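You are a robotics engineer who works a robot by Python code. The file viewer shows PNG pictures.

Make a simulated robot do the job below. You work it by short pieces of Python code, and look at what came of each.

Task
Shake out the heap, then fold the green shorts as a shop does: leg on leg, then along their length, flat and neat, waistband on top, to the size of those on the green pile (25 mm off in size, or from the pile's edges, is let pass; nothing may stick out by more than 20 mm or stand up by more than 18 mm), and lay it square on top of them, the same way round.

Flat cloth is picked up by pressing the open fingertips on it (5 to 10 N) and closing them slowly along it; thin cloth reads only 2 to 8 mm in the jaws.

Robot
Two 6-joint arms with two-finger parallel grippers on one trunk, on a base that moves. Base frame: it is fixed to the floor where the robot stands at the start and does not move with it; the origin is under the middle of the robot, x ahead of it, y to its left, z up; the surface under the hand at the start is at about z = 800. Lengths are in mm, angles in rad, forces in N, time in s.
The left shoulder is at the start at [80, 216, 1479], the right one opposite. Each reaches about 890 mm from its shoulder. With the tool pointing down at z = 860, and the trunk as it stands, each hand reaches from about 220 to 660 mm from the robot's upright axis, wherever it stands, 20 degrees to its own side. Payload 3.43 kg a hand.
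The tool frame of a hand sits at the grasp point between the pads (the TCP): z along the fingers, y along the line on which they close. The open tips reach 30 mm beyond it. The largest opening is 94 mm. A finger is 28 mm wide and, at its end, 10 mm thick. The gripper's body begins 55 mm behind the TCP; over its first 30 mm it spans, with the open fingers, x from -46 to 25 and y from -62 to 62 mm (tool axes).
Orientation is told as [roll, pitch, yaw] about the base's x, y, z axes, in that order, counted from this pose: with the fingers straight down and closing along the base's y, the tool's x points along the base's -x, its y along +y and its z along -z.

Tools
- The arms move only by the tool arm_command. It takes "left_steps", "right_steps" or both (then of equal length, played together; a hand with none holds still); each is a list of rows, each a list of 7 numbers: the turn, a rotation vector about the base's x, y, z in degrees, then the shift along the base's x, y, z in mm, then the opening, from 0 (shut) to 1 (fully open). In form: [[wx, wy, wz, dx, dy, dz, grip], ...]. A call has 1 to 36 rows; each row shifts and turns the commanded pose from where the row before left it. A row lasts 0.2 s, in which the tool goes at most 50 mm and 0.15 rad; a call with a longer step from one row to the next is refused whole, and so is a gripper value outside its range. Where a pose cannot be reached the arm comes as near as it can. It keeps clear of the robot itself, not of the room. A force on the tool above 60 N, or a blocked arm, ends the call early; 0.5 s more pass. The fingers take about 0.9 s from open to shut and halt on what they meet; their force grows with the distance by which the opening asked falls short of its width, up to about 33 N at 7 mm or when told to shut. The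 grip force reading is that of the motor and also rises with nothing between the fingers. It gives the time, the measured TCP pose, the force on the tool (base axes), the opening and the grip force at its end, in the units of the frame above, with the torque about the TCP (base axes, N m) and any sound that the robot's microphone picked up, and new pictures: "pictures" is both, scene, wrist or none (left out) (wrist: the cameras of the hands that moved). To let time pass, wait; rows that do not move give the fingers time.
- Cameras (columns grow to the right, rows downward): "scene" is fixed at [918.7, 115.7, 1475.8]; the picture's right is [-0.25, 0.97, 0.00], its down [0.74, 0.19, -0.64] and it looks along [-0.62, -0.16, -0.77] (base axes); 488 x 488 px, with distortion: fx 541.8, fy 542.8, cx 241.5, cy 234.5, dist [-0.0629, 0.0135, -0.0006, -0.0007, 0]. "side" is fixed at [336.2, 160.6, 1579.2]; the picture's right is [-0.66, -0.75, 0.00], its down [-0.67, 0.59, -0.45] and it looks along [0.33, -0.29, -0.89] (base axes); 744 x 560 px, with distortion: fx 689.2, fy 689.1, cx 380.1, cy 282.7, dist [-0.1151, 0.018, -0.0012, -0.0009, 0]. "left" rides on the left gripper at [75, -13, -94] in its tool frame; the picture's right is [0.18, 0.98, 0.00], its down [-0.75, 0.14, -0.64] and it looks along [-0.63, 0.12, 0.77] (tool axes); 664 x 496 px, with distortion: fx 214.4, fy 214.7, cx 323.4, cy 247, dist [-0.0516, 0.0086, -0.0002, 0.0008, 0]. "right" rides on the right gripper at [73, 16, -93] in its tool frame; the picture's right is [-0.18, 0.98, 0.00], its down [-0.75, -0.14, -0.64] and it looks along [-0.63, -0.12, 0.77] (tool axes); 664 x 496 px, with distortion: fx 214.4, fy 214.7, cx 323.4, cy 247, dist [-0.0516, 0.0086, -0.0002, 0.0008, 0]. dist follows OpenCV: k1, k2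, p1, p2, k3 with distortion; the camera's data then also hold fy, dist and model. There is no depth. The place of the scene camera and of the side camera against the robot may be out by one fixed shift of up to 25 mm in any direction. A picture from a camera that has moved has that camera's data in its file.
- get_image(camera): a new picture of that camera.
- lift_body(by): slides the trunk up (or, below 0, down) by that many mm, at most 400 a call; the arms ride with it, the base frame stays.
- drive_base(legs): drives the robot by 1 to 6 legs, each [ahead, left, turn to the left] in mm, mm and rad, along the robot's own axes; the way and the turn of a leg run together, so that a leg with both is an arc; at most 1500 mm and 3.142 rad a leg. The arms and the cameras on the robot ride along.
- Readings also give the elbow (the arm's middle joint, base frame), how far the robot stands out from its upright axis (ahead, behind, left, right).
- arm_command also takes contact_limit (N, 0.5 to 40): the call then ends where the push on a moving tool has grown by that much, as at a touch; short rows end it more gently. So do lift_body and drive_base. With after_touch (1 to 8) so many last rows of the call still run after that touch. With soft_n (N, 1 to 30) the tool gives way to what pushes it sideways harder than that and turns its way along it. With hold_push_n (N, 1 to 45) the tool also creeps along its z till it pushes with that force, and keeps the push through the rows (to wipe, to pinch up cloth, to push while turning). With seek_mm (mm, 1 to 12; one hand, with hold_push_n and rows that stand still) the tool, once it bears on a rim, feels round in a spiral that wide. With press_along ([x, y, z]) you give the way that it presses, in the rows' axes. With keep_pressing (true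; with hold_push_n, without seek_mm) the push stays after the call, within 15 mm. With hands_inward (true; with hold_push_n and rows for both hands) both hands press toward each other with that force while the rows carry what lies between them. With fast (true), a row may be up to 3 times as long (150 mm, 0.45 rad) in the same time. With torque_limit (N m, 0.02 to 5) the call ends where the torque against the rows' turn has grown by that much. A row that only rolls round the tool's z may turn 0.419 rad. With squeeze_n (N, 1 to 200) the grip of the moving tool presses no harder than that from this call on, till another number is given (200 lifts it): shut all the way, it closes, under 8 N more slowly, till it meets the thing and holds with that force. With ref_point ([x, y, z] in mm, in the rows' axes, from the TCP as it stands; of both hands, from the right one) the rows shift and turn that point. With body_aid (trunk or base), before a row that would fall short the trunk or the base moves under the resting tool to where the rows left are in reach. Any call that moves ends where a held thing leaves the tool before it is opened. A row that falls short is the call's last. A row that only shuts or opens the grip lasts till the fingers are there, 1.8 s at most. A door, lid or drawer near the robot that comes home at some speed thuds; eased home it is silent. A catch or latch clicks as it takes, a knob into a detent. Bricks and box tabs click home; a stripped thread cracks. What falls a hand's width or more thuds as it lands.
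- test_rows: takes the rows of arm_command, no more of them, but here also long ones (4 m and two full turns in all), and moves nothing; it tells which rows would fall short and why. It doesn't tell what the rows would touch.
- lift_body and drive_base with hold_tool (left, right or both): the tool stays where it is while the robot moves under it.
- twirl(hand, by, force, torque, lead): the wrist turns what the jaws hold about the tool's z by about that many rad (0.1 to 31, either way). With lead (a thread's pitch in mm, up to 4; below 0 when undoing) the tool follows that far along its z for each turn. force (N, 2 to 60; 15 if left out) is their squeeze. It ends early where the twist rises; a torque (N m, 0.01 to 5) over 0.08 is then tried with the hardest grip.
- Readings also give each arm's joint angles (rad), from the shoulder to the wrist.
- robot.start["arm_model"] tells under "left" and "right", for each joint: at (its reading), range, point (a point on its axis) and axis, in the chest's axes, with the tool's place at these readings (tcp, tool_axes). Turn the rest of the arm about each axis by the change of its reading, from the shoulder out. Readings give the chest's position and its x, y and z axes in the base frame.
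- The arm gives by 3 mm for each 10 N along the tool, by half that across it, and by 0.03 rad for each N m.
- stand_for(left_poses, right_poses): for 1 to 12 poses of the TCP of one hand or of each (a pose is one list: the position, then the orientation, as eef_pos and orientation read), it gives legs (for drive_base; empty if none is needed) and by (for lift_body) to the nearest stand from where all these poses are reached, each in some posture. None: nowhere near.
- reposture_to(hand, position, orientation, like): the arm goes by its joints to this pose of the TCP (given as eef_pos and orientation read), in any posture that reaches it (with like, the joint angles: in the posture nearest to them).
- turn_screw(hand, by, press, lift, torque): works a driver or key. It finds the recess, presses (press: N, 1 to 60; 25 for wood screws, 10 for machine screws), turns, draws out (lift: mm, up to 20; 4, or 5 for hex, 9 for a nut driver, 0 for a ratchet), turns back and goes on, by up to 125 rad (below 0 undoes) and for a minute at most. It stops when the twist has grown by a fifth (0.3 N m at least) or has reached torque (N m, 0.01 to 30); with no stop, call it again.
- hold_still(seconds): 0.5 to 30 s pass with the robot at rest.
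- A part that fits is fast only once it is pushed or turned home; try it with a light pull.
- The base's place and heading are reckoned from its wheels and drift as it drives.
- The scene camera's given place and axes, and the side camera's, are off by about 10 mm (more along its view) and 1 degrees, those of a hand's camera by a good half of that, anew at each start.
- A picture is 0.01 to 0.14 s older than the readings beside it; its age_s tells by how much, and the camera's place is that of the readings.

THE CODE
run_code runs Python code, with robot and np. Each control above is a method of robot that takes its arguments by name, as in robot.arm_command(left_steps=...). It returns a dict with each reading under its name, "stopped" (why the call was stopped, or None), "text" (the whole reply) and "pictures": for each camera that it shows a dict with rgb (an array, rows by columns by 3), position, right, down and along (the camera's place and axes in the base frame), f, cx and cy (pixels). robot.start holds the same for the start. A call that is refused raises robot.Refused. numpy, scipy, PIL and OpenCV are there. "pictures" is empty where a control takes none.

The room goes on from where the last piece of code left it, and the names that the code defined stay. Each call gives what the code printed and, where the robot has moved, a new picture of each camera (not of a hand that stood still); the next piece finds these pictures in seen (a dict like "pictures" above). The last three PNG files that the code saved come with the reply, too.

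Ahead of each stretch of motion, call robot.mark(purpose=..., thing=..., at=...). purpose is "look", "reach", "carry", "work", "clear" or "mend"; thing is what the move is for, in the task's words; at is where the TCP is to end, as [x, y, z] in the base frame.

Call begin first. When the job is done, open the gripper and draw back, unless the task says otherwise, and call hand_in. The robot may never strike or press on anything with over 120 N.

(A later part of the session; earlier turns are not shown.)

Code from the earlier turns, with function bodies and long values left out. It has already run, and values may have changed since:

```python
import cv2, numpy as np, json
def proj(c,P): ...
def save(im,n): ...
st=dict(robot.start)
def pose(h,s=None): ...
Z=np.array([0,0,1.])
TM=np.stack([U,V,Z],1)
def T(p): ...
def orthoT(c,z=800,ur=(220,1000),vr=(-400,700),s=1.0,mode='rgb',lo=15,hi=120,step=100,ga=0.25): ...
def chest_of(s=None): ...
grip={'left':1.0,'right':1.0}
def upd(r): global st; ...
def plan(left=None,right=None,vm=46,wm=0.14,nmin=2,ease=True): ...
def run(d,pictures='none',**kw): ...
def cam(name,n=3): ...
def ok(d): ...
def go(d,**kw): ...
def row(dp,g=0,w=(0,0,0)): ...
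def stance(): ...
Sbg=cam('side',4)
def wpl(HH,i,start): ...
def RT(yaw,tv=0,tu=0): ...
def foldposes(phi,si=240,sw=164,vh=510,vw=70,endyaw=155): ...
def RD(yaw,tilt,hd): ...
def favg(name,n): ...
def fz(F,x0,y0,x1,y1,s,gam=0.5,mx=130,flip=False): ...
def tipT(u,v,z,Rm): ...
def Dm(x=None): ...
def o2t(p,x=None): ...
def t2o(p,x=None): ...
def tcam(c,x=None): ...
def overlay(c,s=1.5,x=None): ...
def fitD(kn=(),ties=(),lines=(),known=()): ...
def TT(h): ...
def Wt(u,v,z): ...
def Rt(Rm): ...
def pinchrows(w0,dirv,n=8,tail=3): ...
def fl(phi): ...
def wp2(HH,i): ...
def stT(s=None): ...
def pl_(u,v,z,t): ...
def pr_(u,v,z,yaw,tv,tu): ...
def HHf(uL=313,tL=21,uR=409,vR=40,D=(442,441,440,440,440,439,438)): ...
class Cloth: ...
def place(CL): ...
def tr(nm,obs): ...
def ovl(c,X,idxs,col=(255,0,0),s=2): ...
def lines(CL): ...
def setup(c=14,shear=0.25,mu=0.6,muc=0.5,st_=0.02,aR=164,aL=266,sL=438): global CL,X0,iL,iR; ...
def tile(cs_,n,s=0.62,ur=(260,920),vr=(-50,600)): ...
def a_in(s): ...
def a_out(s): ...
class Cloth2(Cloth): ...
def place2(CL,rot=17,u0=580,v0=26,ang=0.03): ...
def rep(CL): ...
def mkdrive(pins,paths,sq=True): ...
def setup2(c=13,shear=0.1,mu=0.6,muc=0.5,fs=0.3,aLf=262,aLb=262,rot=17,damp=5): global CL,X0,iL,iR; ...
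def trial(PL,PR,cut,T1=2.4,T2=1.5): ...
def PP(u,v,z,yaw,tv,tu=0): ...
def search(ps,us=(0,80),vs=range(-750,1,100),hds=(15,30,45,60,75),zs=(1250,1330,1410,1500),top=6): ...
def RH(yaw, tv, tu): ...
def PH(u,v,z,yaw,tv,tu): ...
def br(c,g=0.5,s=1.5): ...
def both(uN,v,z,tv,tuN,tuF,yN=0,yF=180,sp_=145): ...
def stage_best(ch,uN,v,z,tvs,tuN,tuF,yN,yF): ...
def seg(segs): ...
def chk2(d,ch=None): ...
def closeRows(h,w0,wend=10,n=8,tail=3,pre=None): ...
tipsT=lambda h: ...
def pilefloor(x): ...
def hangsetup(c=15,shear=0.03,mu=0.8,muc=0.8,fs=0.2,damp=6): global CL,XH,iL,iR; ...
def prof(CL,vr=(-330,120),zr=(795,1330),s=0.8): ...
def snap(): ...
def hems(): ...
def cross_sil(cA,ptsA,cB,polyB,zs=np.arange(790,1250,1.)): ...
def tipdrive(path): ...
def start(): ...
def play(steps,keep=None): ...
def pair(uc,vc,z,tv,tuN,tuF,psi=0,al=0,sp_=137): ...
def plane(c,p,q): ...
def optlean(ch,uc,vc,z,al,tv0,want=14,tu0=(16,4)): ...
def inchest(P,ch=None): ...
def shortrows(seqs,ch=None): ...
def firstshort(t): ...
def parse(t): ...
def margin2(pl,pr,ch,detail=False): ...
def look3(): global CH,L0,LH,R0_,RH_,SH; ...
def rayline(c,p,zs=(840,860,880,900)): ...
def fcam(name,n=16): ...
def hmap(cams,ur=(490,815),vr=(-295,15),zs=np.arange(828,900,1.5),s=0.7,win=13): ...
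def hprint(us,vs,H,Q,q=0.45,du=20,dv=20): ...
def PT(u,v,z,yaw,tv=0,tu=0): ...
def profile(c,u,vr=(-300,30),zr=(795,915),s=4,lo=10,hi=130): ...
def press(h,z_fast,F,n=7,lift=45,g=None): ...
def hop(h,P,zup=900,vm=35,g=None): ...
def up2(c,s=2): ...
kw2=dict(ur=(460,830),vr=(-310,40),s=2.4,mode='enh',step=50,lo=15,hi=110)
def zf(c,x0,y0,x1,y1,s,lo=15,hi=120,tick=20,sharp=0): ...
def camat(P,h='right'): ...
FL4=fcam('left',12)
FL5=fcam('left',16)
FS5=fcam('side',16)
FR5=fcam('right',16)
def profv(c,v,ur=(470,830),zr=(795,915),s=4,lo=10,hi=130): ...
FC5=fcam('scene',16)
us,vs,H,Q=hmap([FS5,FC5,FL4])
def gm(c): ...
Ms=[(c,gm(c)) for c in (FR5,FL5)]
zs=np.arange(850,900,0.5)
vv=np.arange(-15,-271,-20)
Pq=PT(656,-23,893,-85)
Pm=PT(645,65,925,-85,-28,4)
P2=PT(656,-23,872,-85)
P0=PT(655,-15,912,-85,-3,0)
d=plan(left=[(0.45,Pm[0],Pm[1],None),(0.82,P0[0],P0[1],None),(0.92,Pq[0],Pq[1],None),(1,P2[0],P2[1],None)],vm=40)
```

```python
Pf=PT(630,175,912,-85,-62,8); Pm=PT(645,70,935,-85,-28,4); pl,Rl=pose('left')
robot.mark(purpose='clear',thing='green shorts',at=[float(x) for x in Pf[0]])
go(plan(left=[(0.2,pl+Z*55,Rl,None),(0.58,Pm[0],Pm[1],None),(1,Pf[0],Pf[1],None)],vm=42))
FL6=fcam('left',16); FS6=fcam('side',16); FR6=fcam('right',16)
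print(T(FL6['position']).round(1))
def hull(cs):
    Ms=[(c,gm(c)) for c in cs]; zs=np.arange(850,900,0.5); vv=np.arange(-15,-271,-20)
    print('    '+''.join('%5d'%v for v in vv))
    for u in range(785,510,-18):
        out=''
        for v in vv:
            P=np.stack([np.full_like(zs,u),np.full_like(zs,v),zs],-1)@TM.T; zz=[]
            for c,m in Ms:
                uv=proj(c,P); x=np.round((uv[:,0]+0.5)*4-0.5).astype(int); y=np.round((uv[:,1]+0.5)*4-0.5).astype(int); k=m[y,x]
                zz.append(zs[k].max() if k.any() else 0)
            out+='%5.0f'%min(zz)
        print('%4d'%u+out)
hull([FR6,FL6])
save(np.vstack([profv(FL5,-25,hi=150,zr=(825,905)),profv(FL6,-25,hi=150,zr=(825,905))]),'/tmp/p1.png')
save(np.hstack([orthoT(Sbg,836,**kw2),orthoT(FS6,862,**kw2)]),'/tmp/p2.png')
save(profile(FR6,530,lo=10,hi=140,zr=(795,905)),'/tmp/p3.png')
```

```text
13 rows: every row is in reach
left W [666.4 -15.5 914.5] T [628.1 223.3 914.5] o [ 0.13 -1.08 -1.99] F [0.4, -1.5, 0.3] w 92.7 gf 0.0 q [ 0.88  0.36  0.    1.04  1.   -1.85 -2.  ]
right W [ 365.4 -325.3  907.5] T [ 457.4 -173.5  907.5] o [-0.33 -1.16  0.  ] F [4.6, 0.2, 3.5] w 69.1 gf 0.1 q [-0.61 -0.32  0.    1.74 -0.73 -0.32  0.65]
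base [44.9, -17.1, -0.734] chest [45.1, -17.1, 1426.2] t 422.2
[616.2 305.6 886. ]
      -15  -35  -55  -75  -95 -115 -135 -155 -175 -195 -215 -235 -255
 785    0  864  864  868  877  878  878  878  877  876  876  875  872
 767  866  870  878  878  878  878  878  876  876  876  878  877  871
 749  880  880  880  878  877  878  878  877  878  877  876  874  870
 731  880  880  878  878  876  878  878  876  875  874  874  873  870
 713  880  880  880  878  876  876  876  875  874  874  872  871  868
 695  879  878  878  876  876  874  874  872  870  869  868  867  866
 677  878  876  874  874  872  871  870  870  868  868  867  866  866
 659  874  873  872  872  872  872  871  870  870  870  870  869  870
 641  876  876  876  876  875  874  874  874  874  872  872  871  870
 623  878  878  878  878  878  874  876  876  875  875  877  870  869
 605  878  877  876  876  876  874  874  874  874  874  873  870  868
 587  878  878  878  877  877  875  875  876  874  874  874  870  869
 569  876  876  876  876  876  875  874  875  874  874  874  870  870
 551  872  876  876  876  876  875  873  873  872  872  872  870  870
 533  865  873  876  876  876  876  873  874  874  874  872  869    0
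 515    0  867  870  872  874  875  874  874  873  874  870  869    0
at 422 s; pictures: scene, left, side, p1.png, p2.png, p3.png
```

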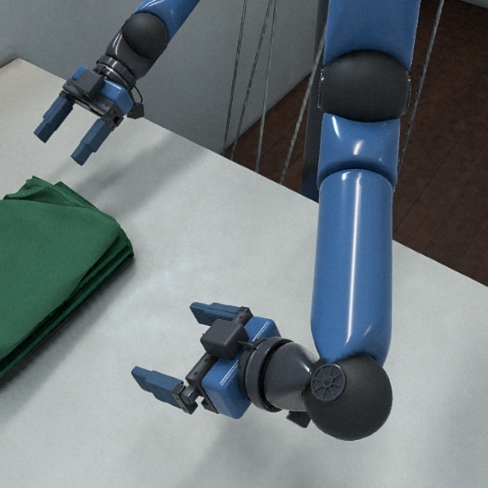

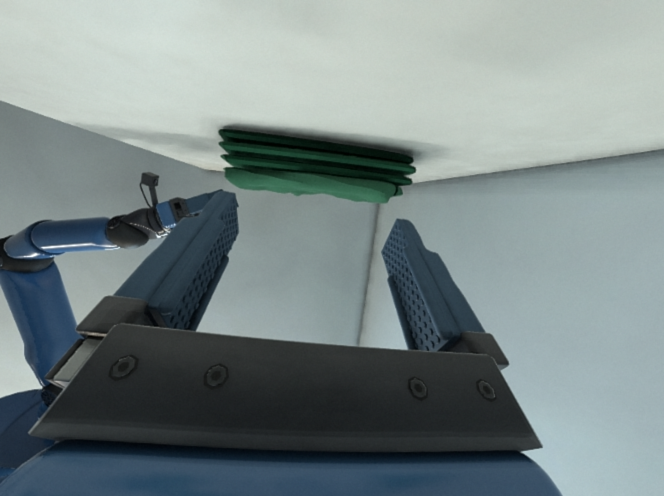

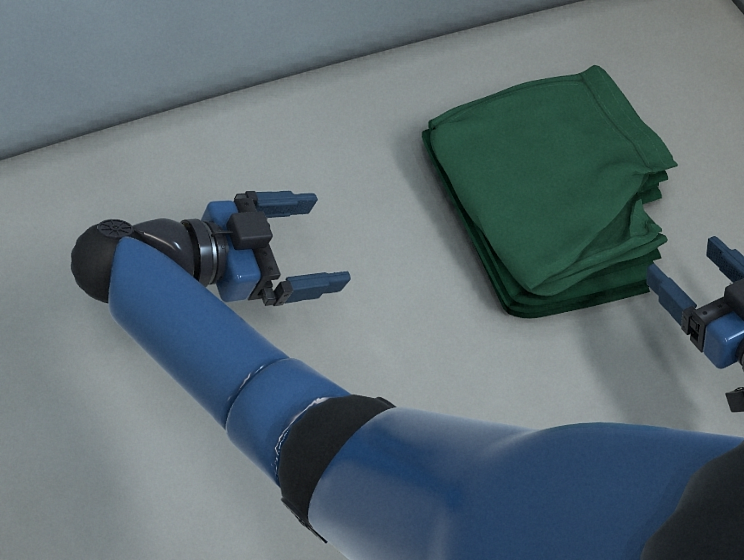

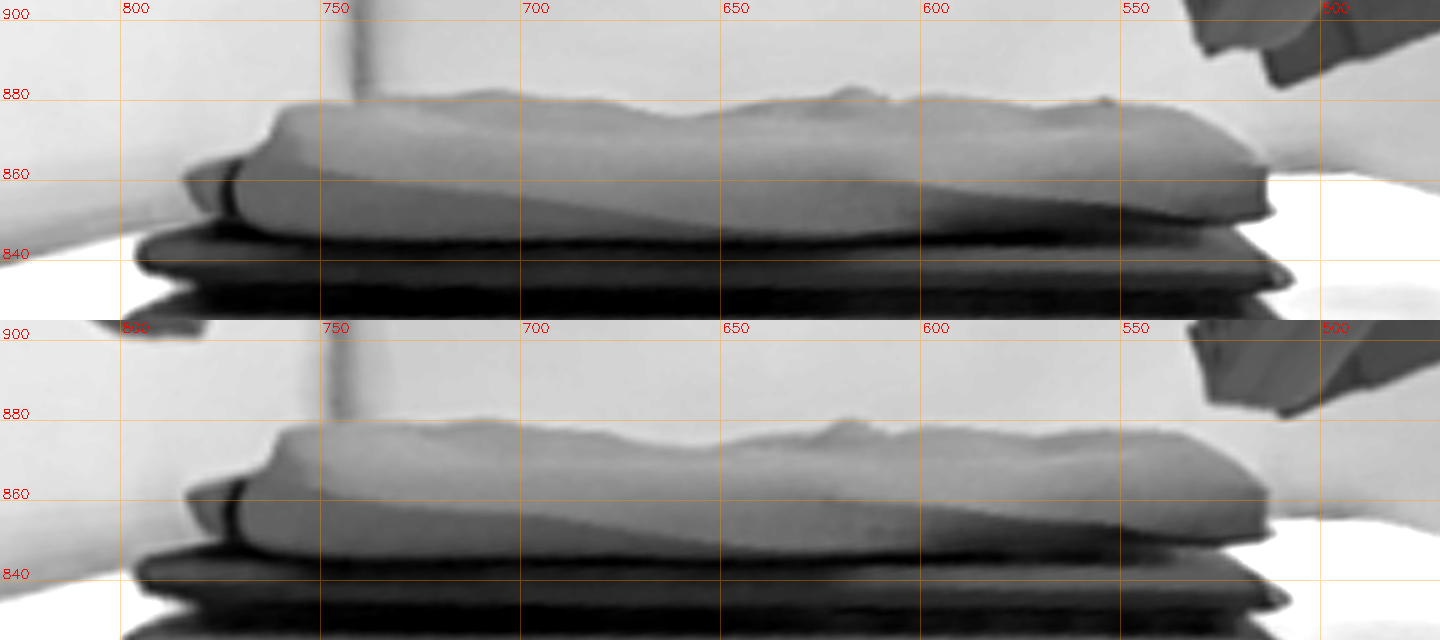

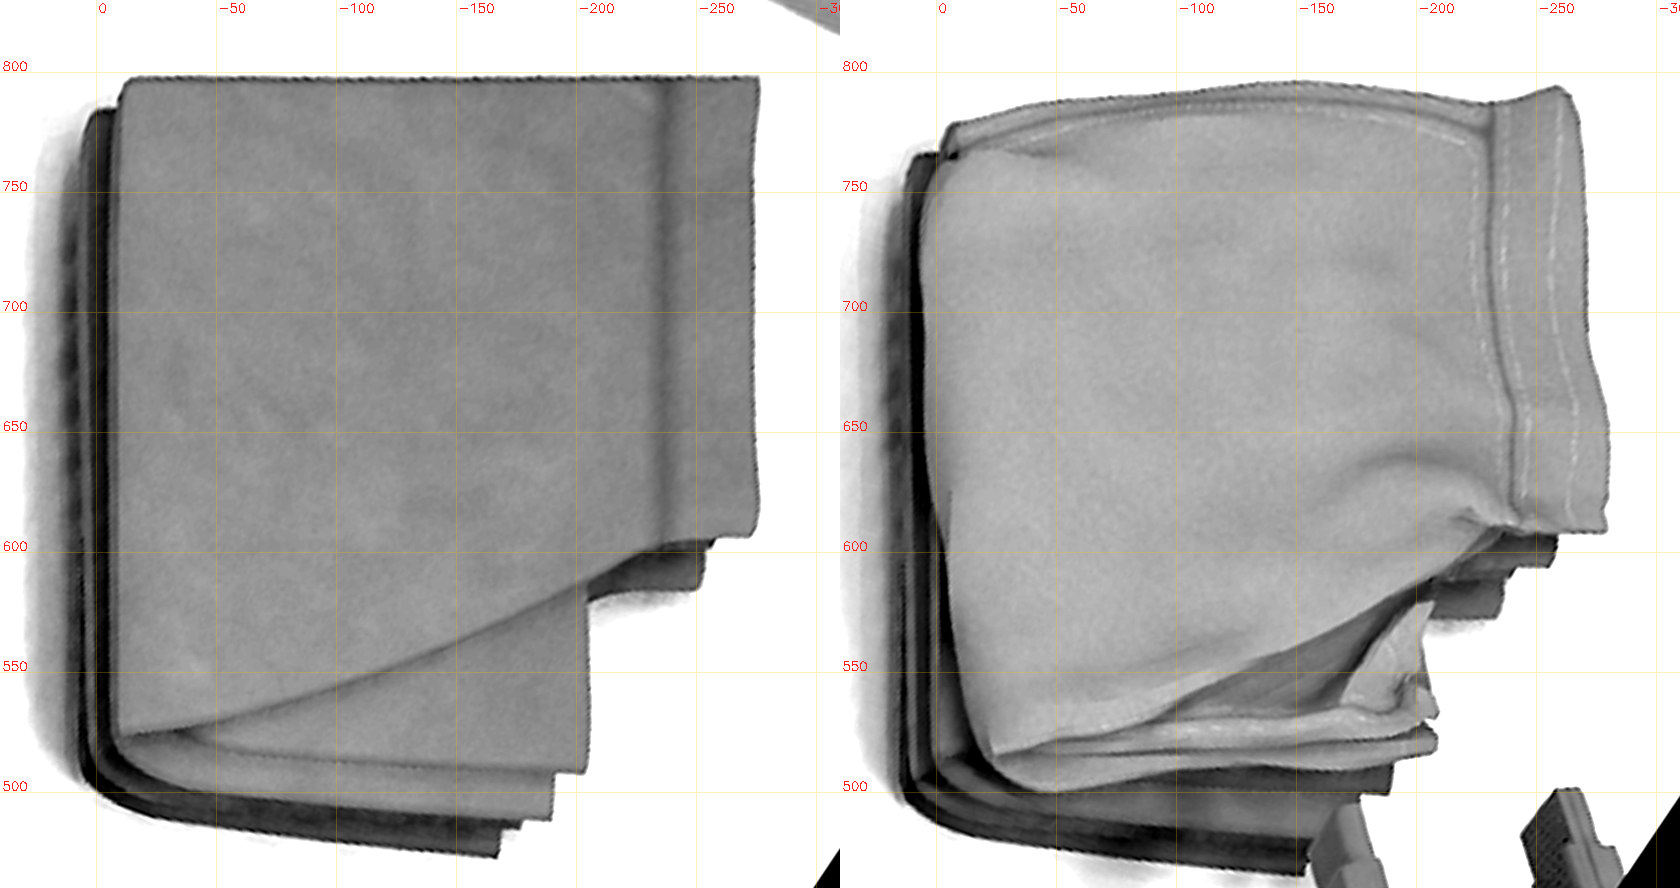

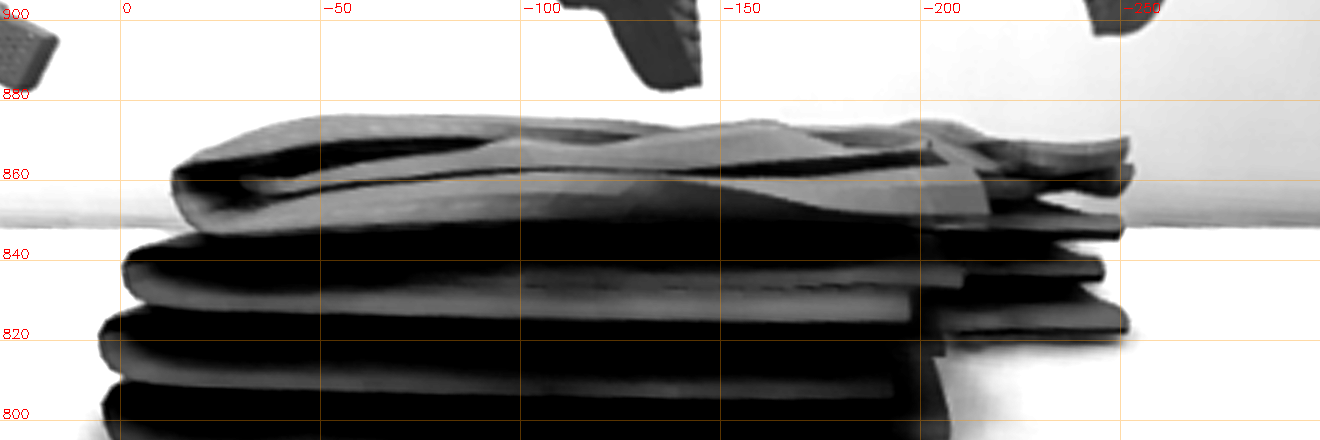

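```python
Pr=PT(440,-290,1000,8,0,45)
print(margin2(pose('left'),Pr,chest_of(),True))
robot.mark(purpose='clear',thing='green shorts',at=[float(x) for x in Pr[0]])
go(plan(right=[(1,Pr[0],Pr[1],1.0)],vm=35))
FS7=fcam('side',10); FR7=fcam('right',8)
print(tipsT('left'),tipsT('right'))
save(np.hstack([orthoT(Sbg,836,**kw2),orthoT(FS7,862,**kw2)]),'/tmp/p2.png')
```

```text
(27, {'leftj5': 27, 'rightj3': 55, 'rightcol0': 33})
6 rows: every row is in reach
left W [666.4 -16.  914.6] T [628.3 222.8 914.6] o [ 0.13 -1.07 -1.99] F [1.3, -0.2, 0.0] w 92.7 gf 0.1 q [ 0.88  0.36  0.    1.04  1.   -1.85 -2.  ]
right W [ 304.4 -409.2 1021.3] T [ 430.3 -273.7 1021.3] o [-0.14 -0.78 -0.14] F [3.9, -1.8, 2.2] w 93.9 gf 0.0 q [-0.18 -0.26  0.    2.27  0.17 -1.23 -0.35]
base [44.9, -17.1, -0.734] chest [45.0, -17.5, 1426.2] t 423.6
[629.6 175.7 900.5] [ 439.8 -289.7 1000.1]
at 424 s; pictures: scene, right, side, p2.png
```

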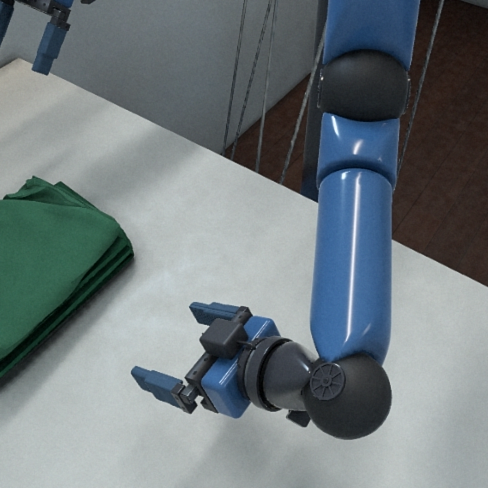

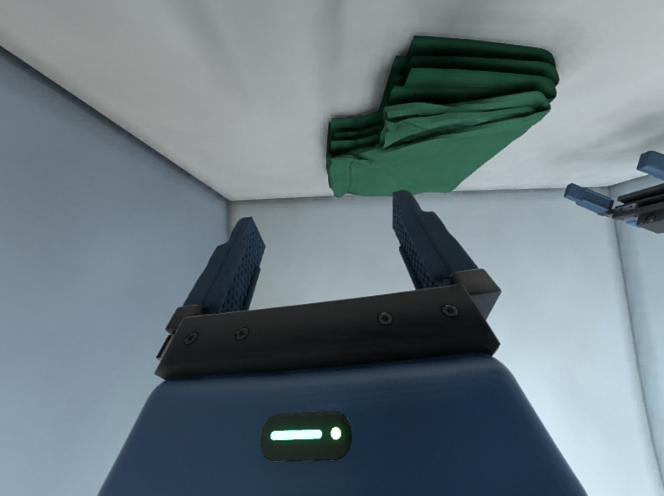

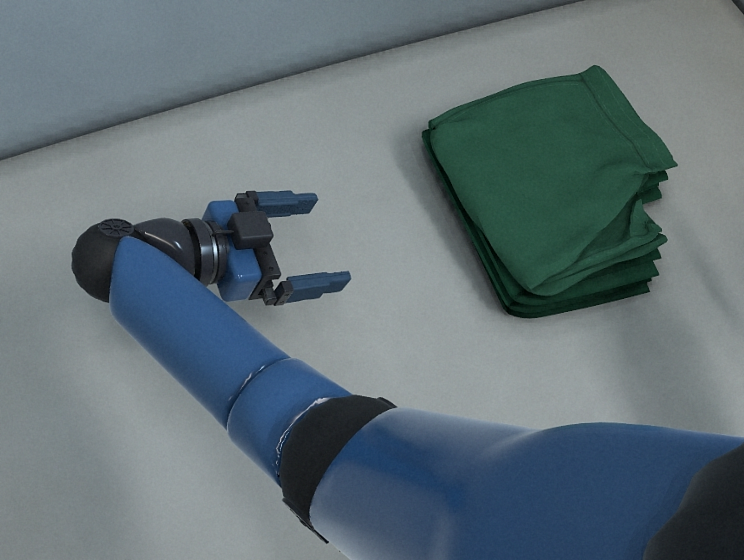

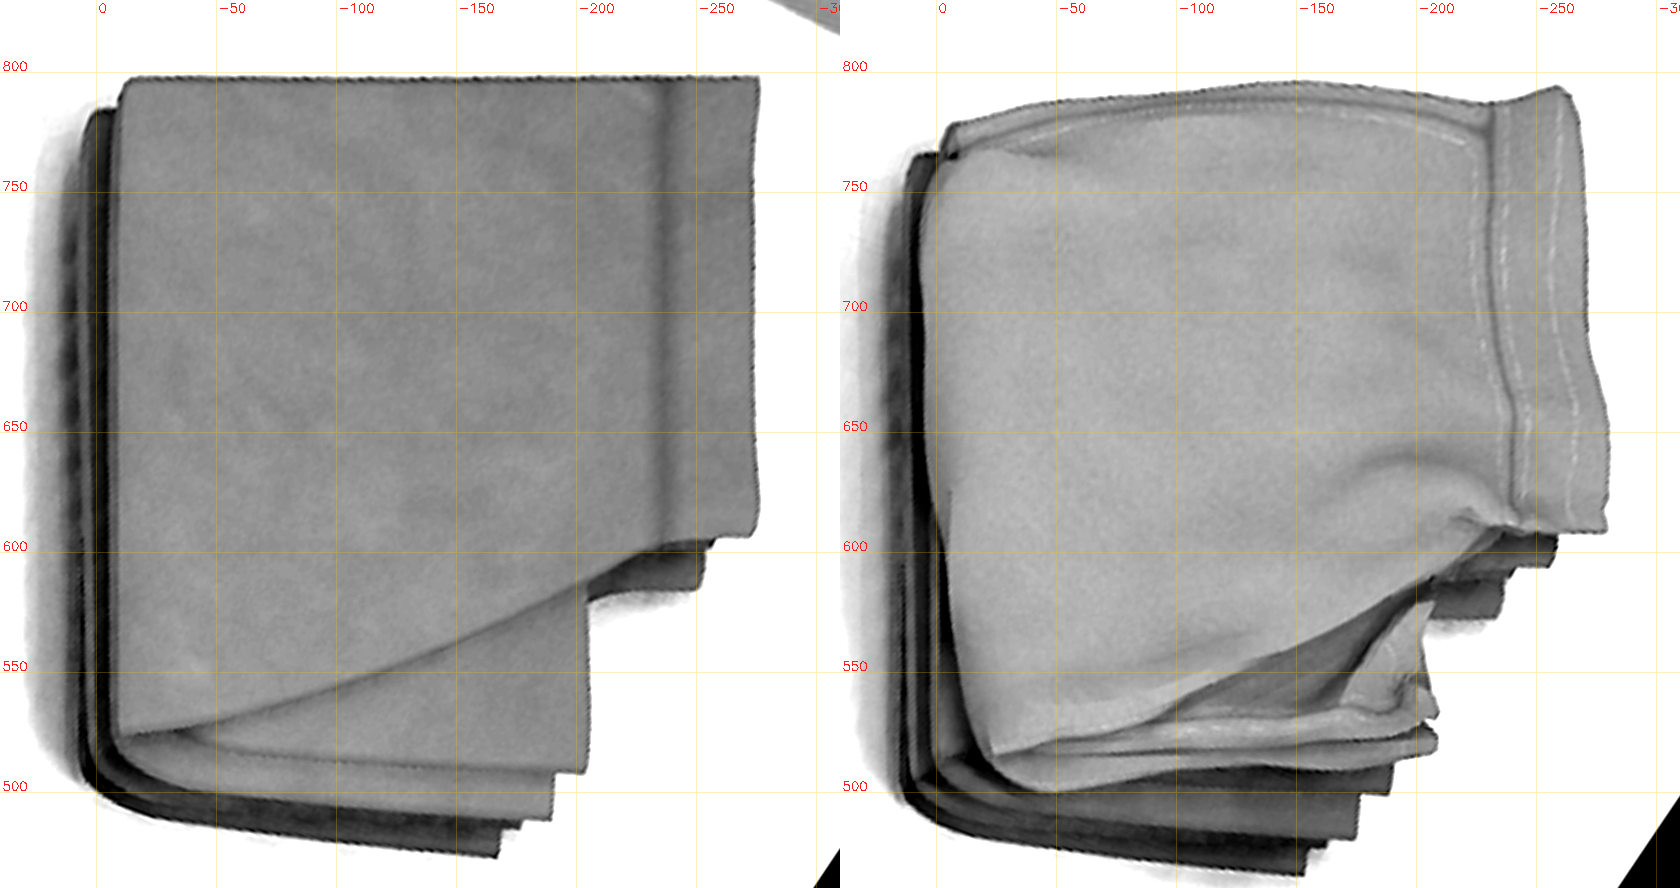

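Request:
hand_in()

```text
Handed in.
```

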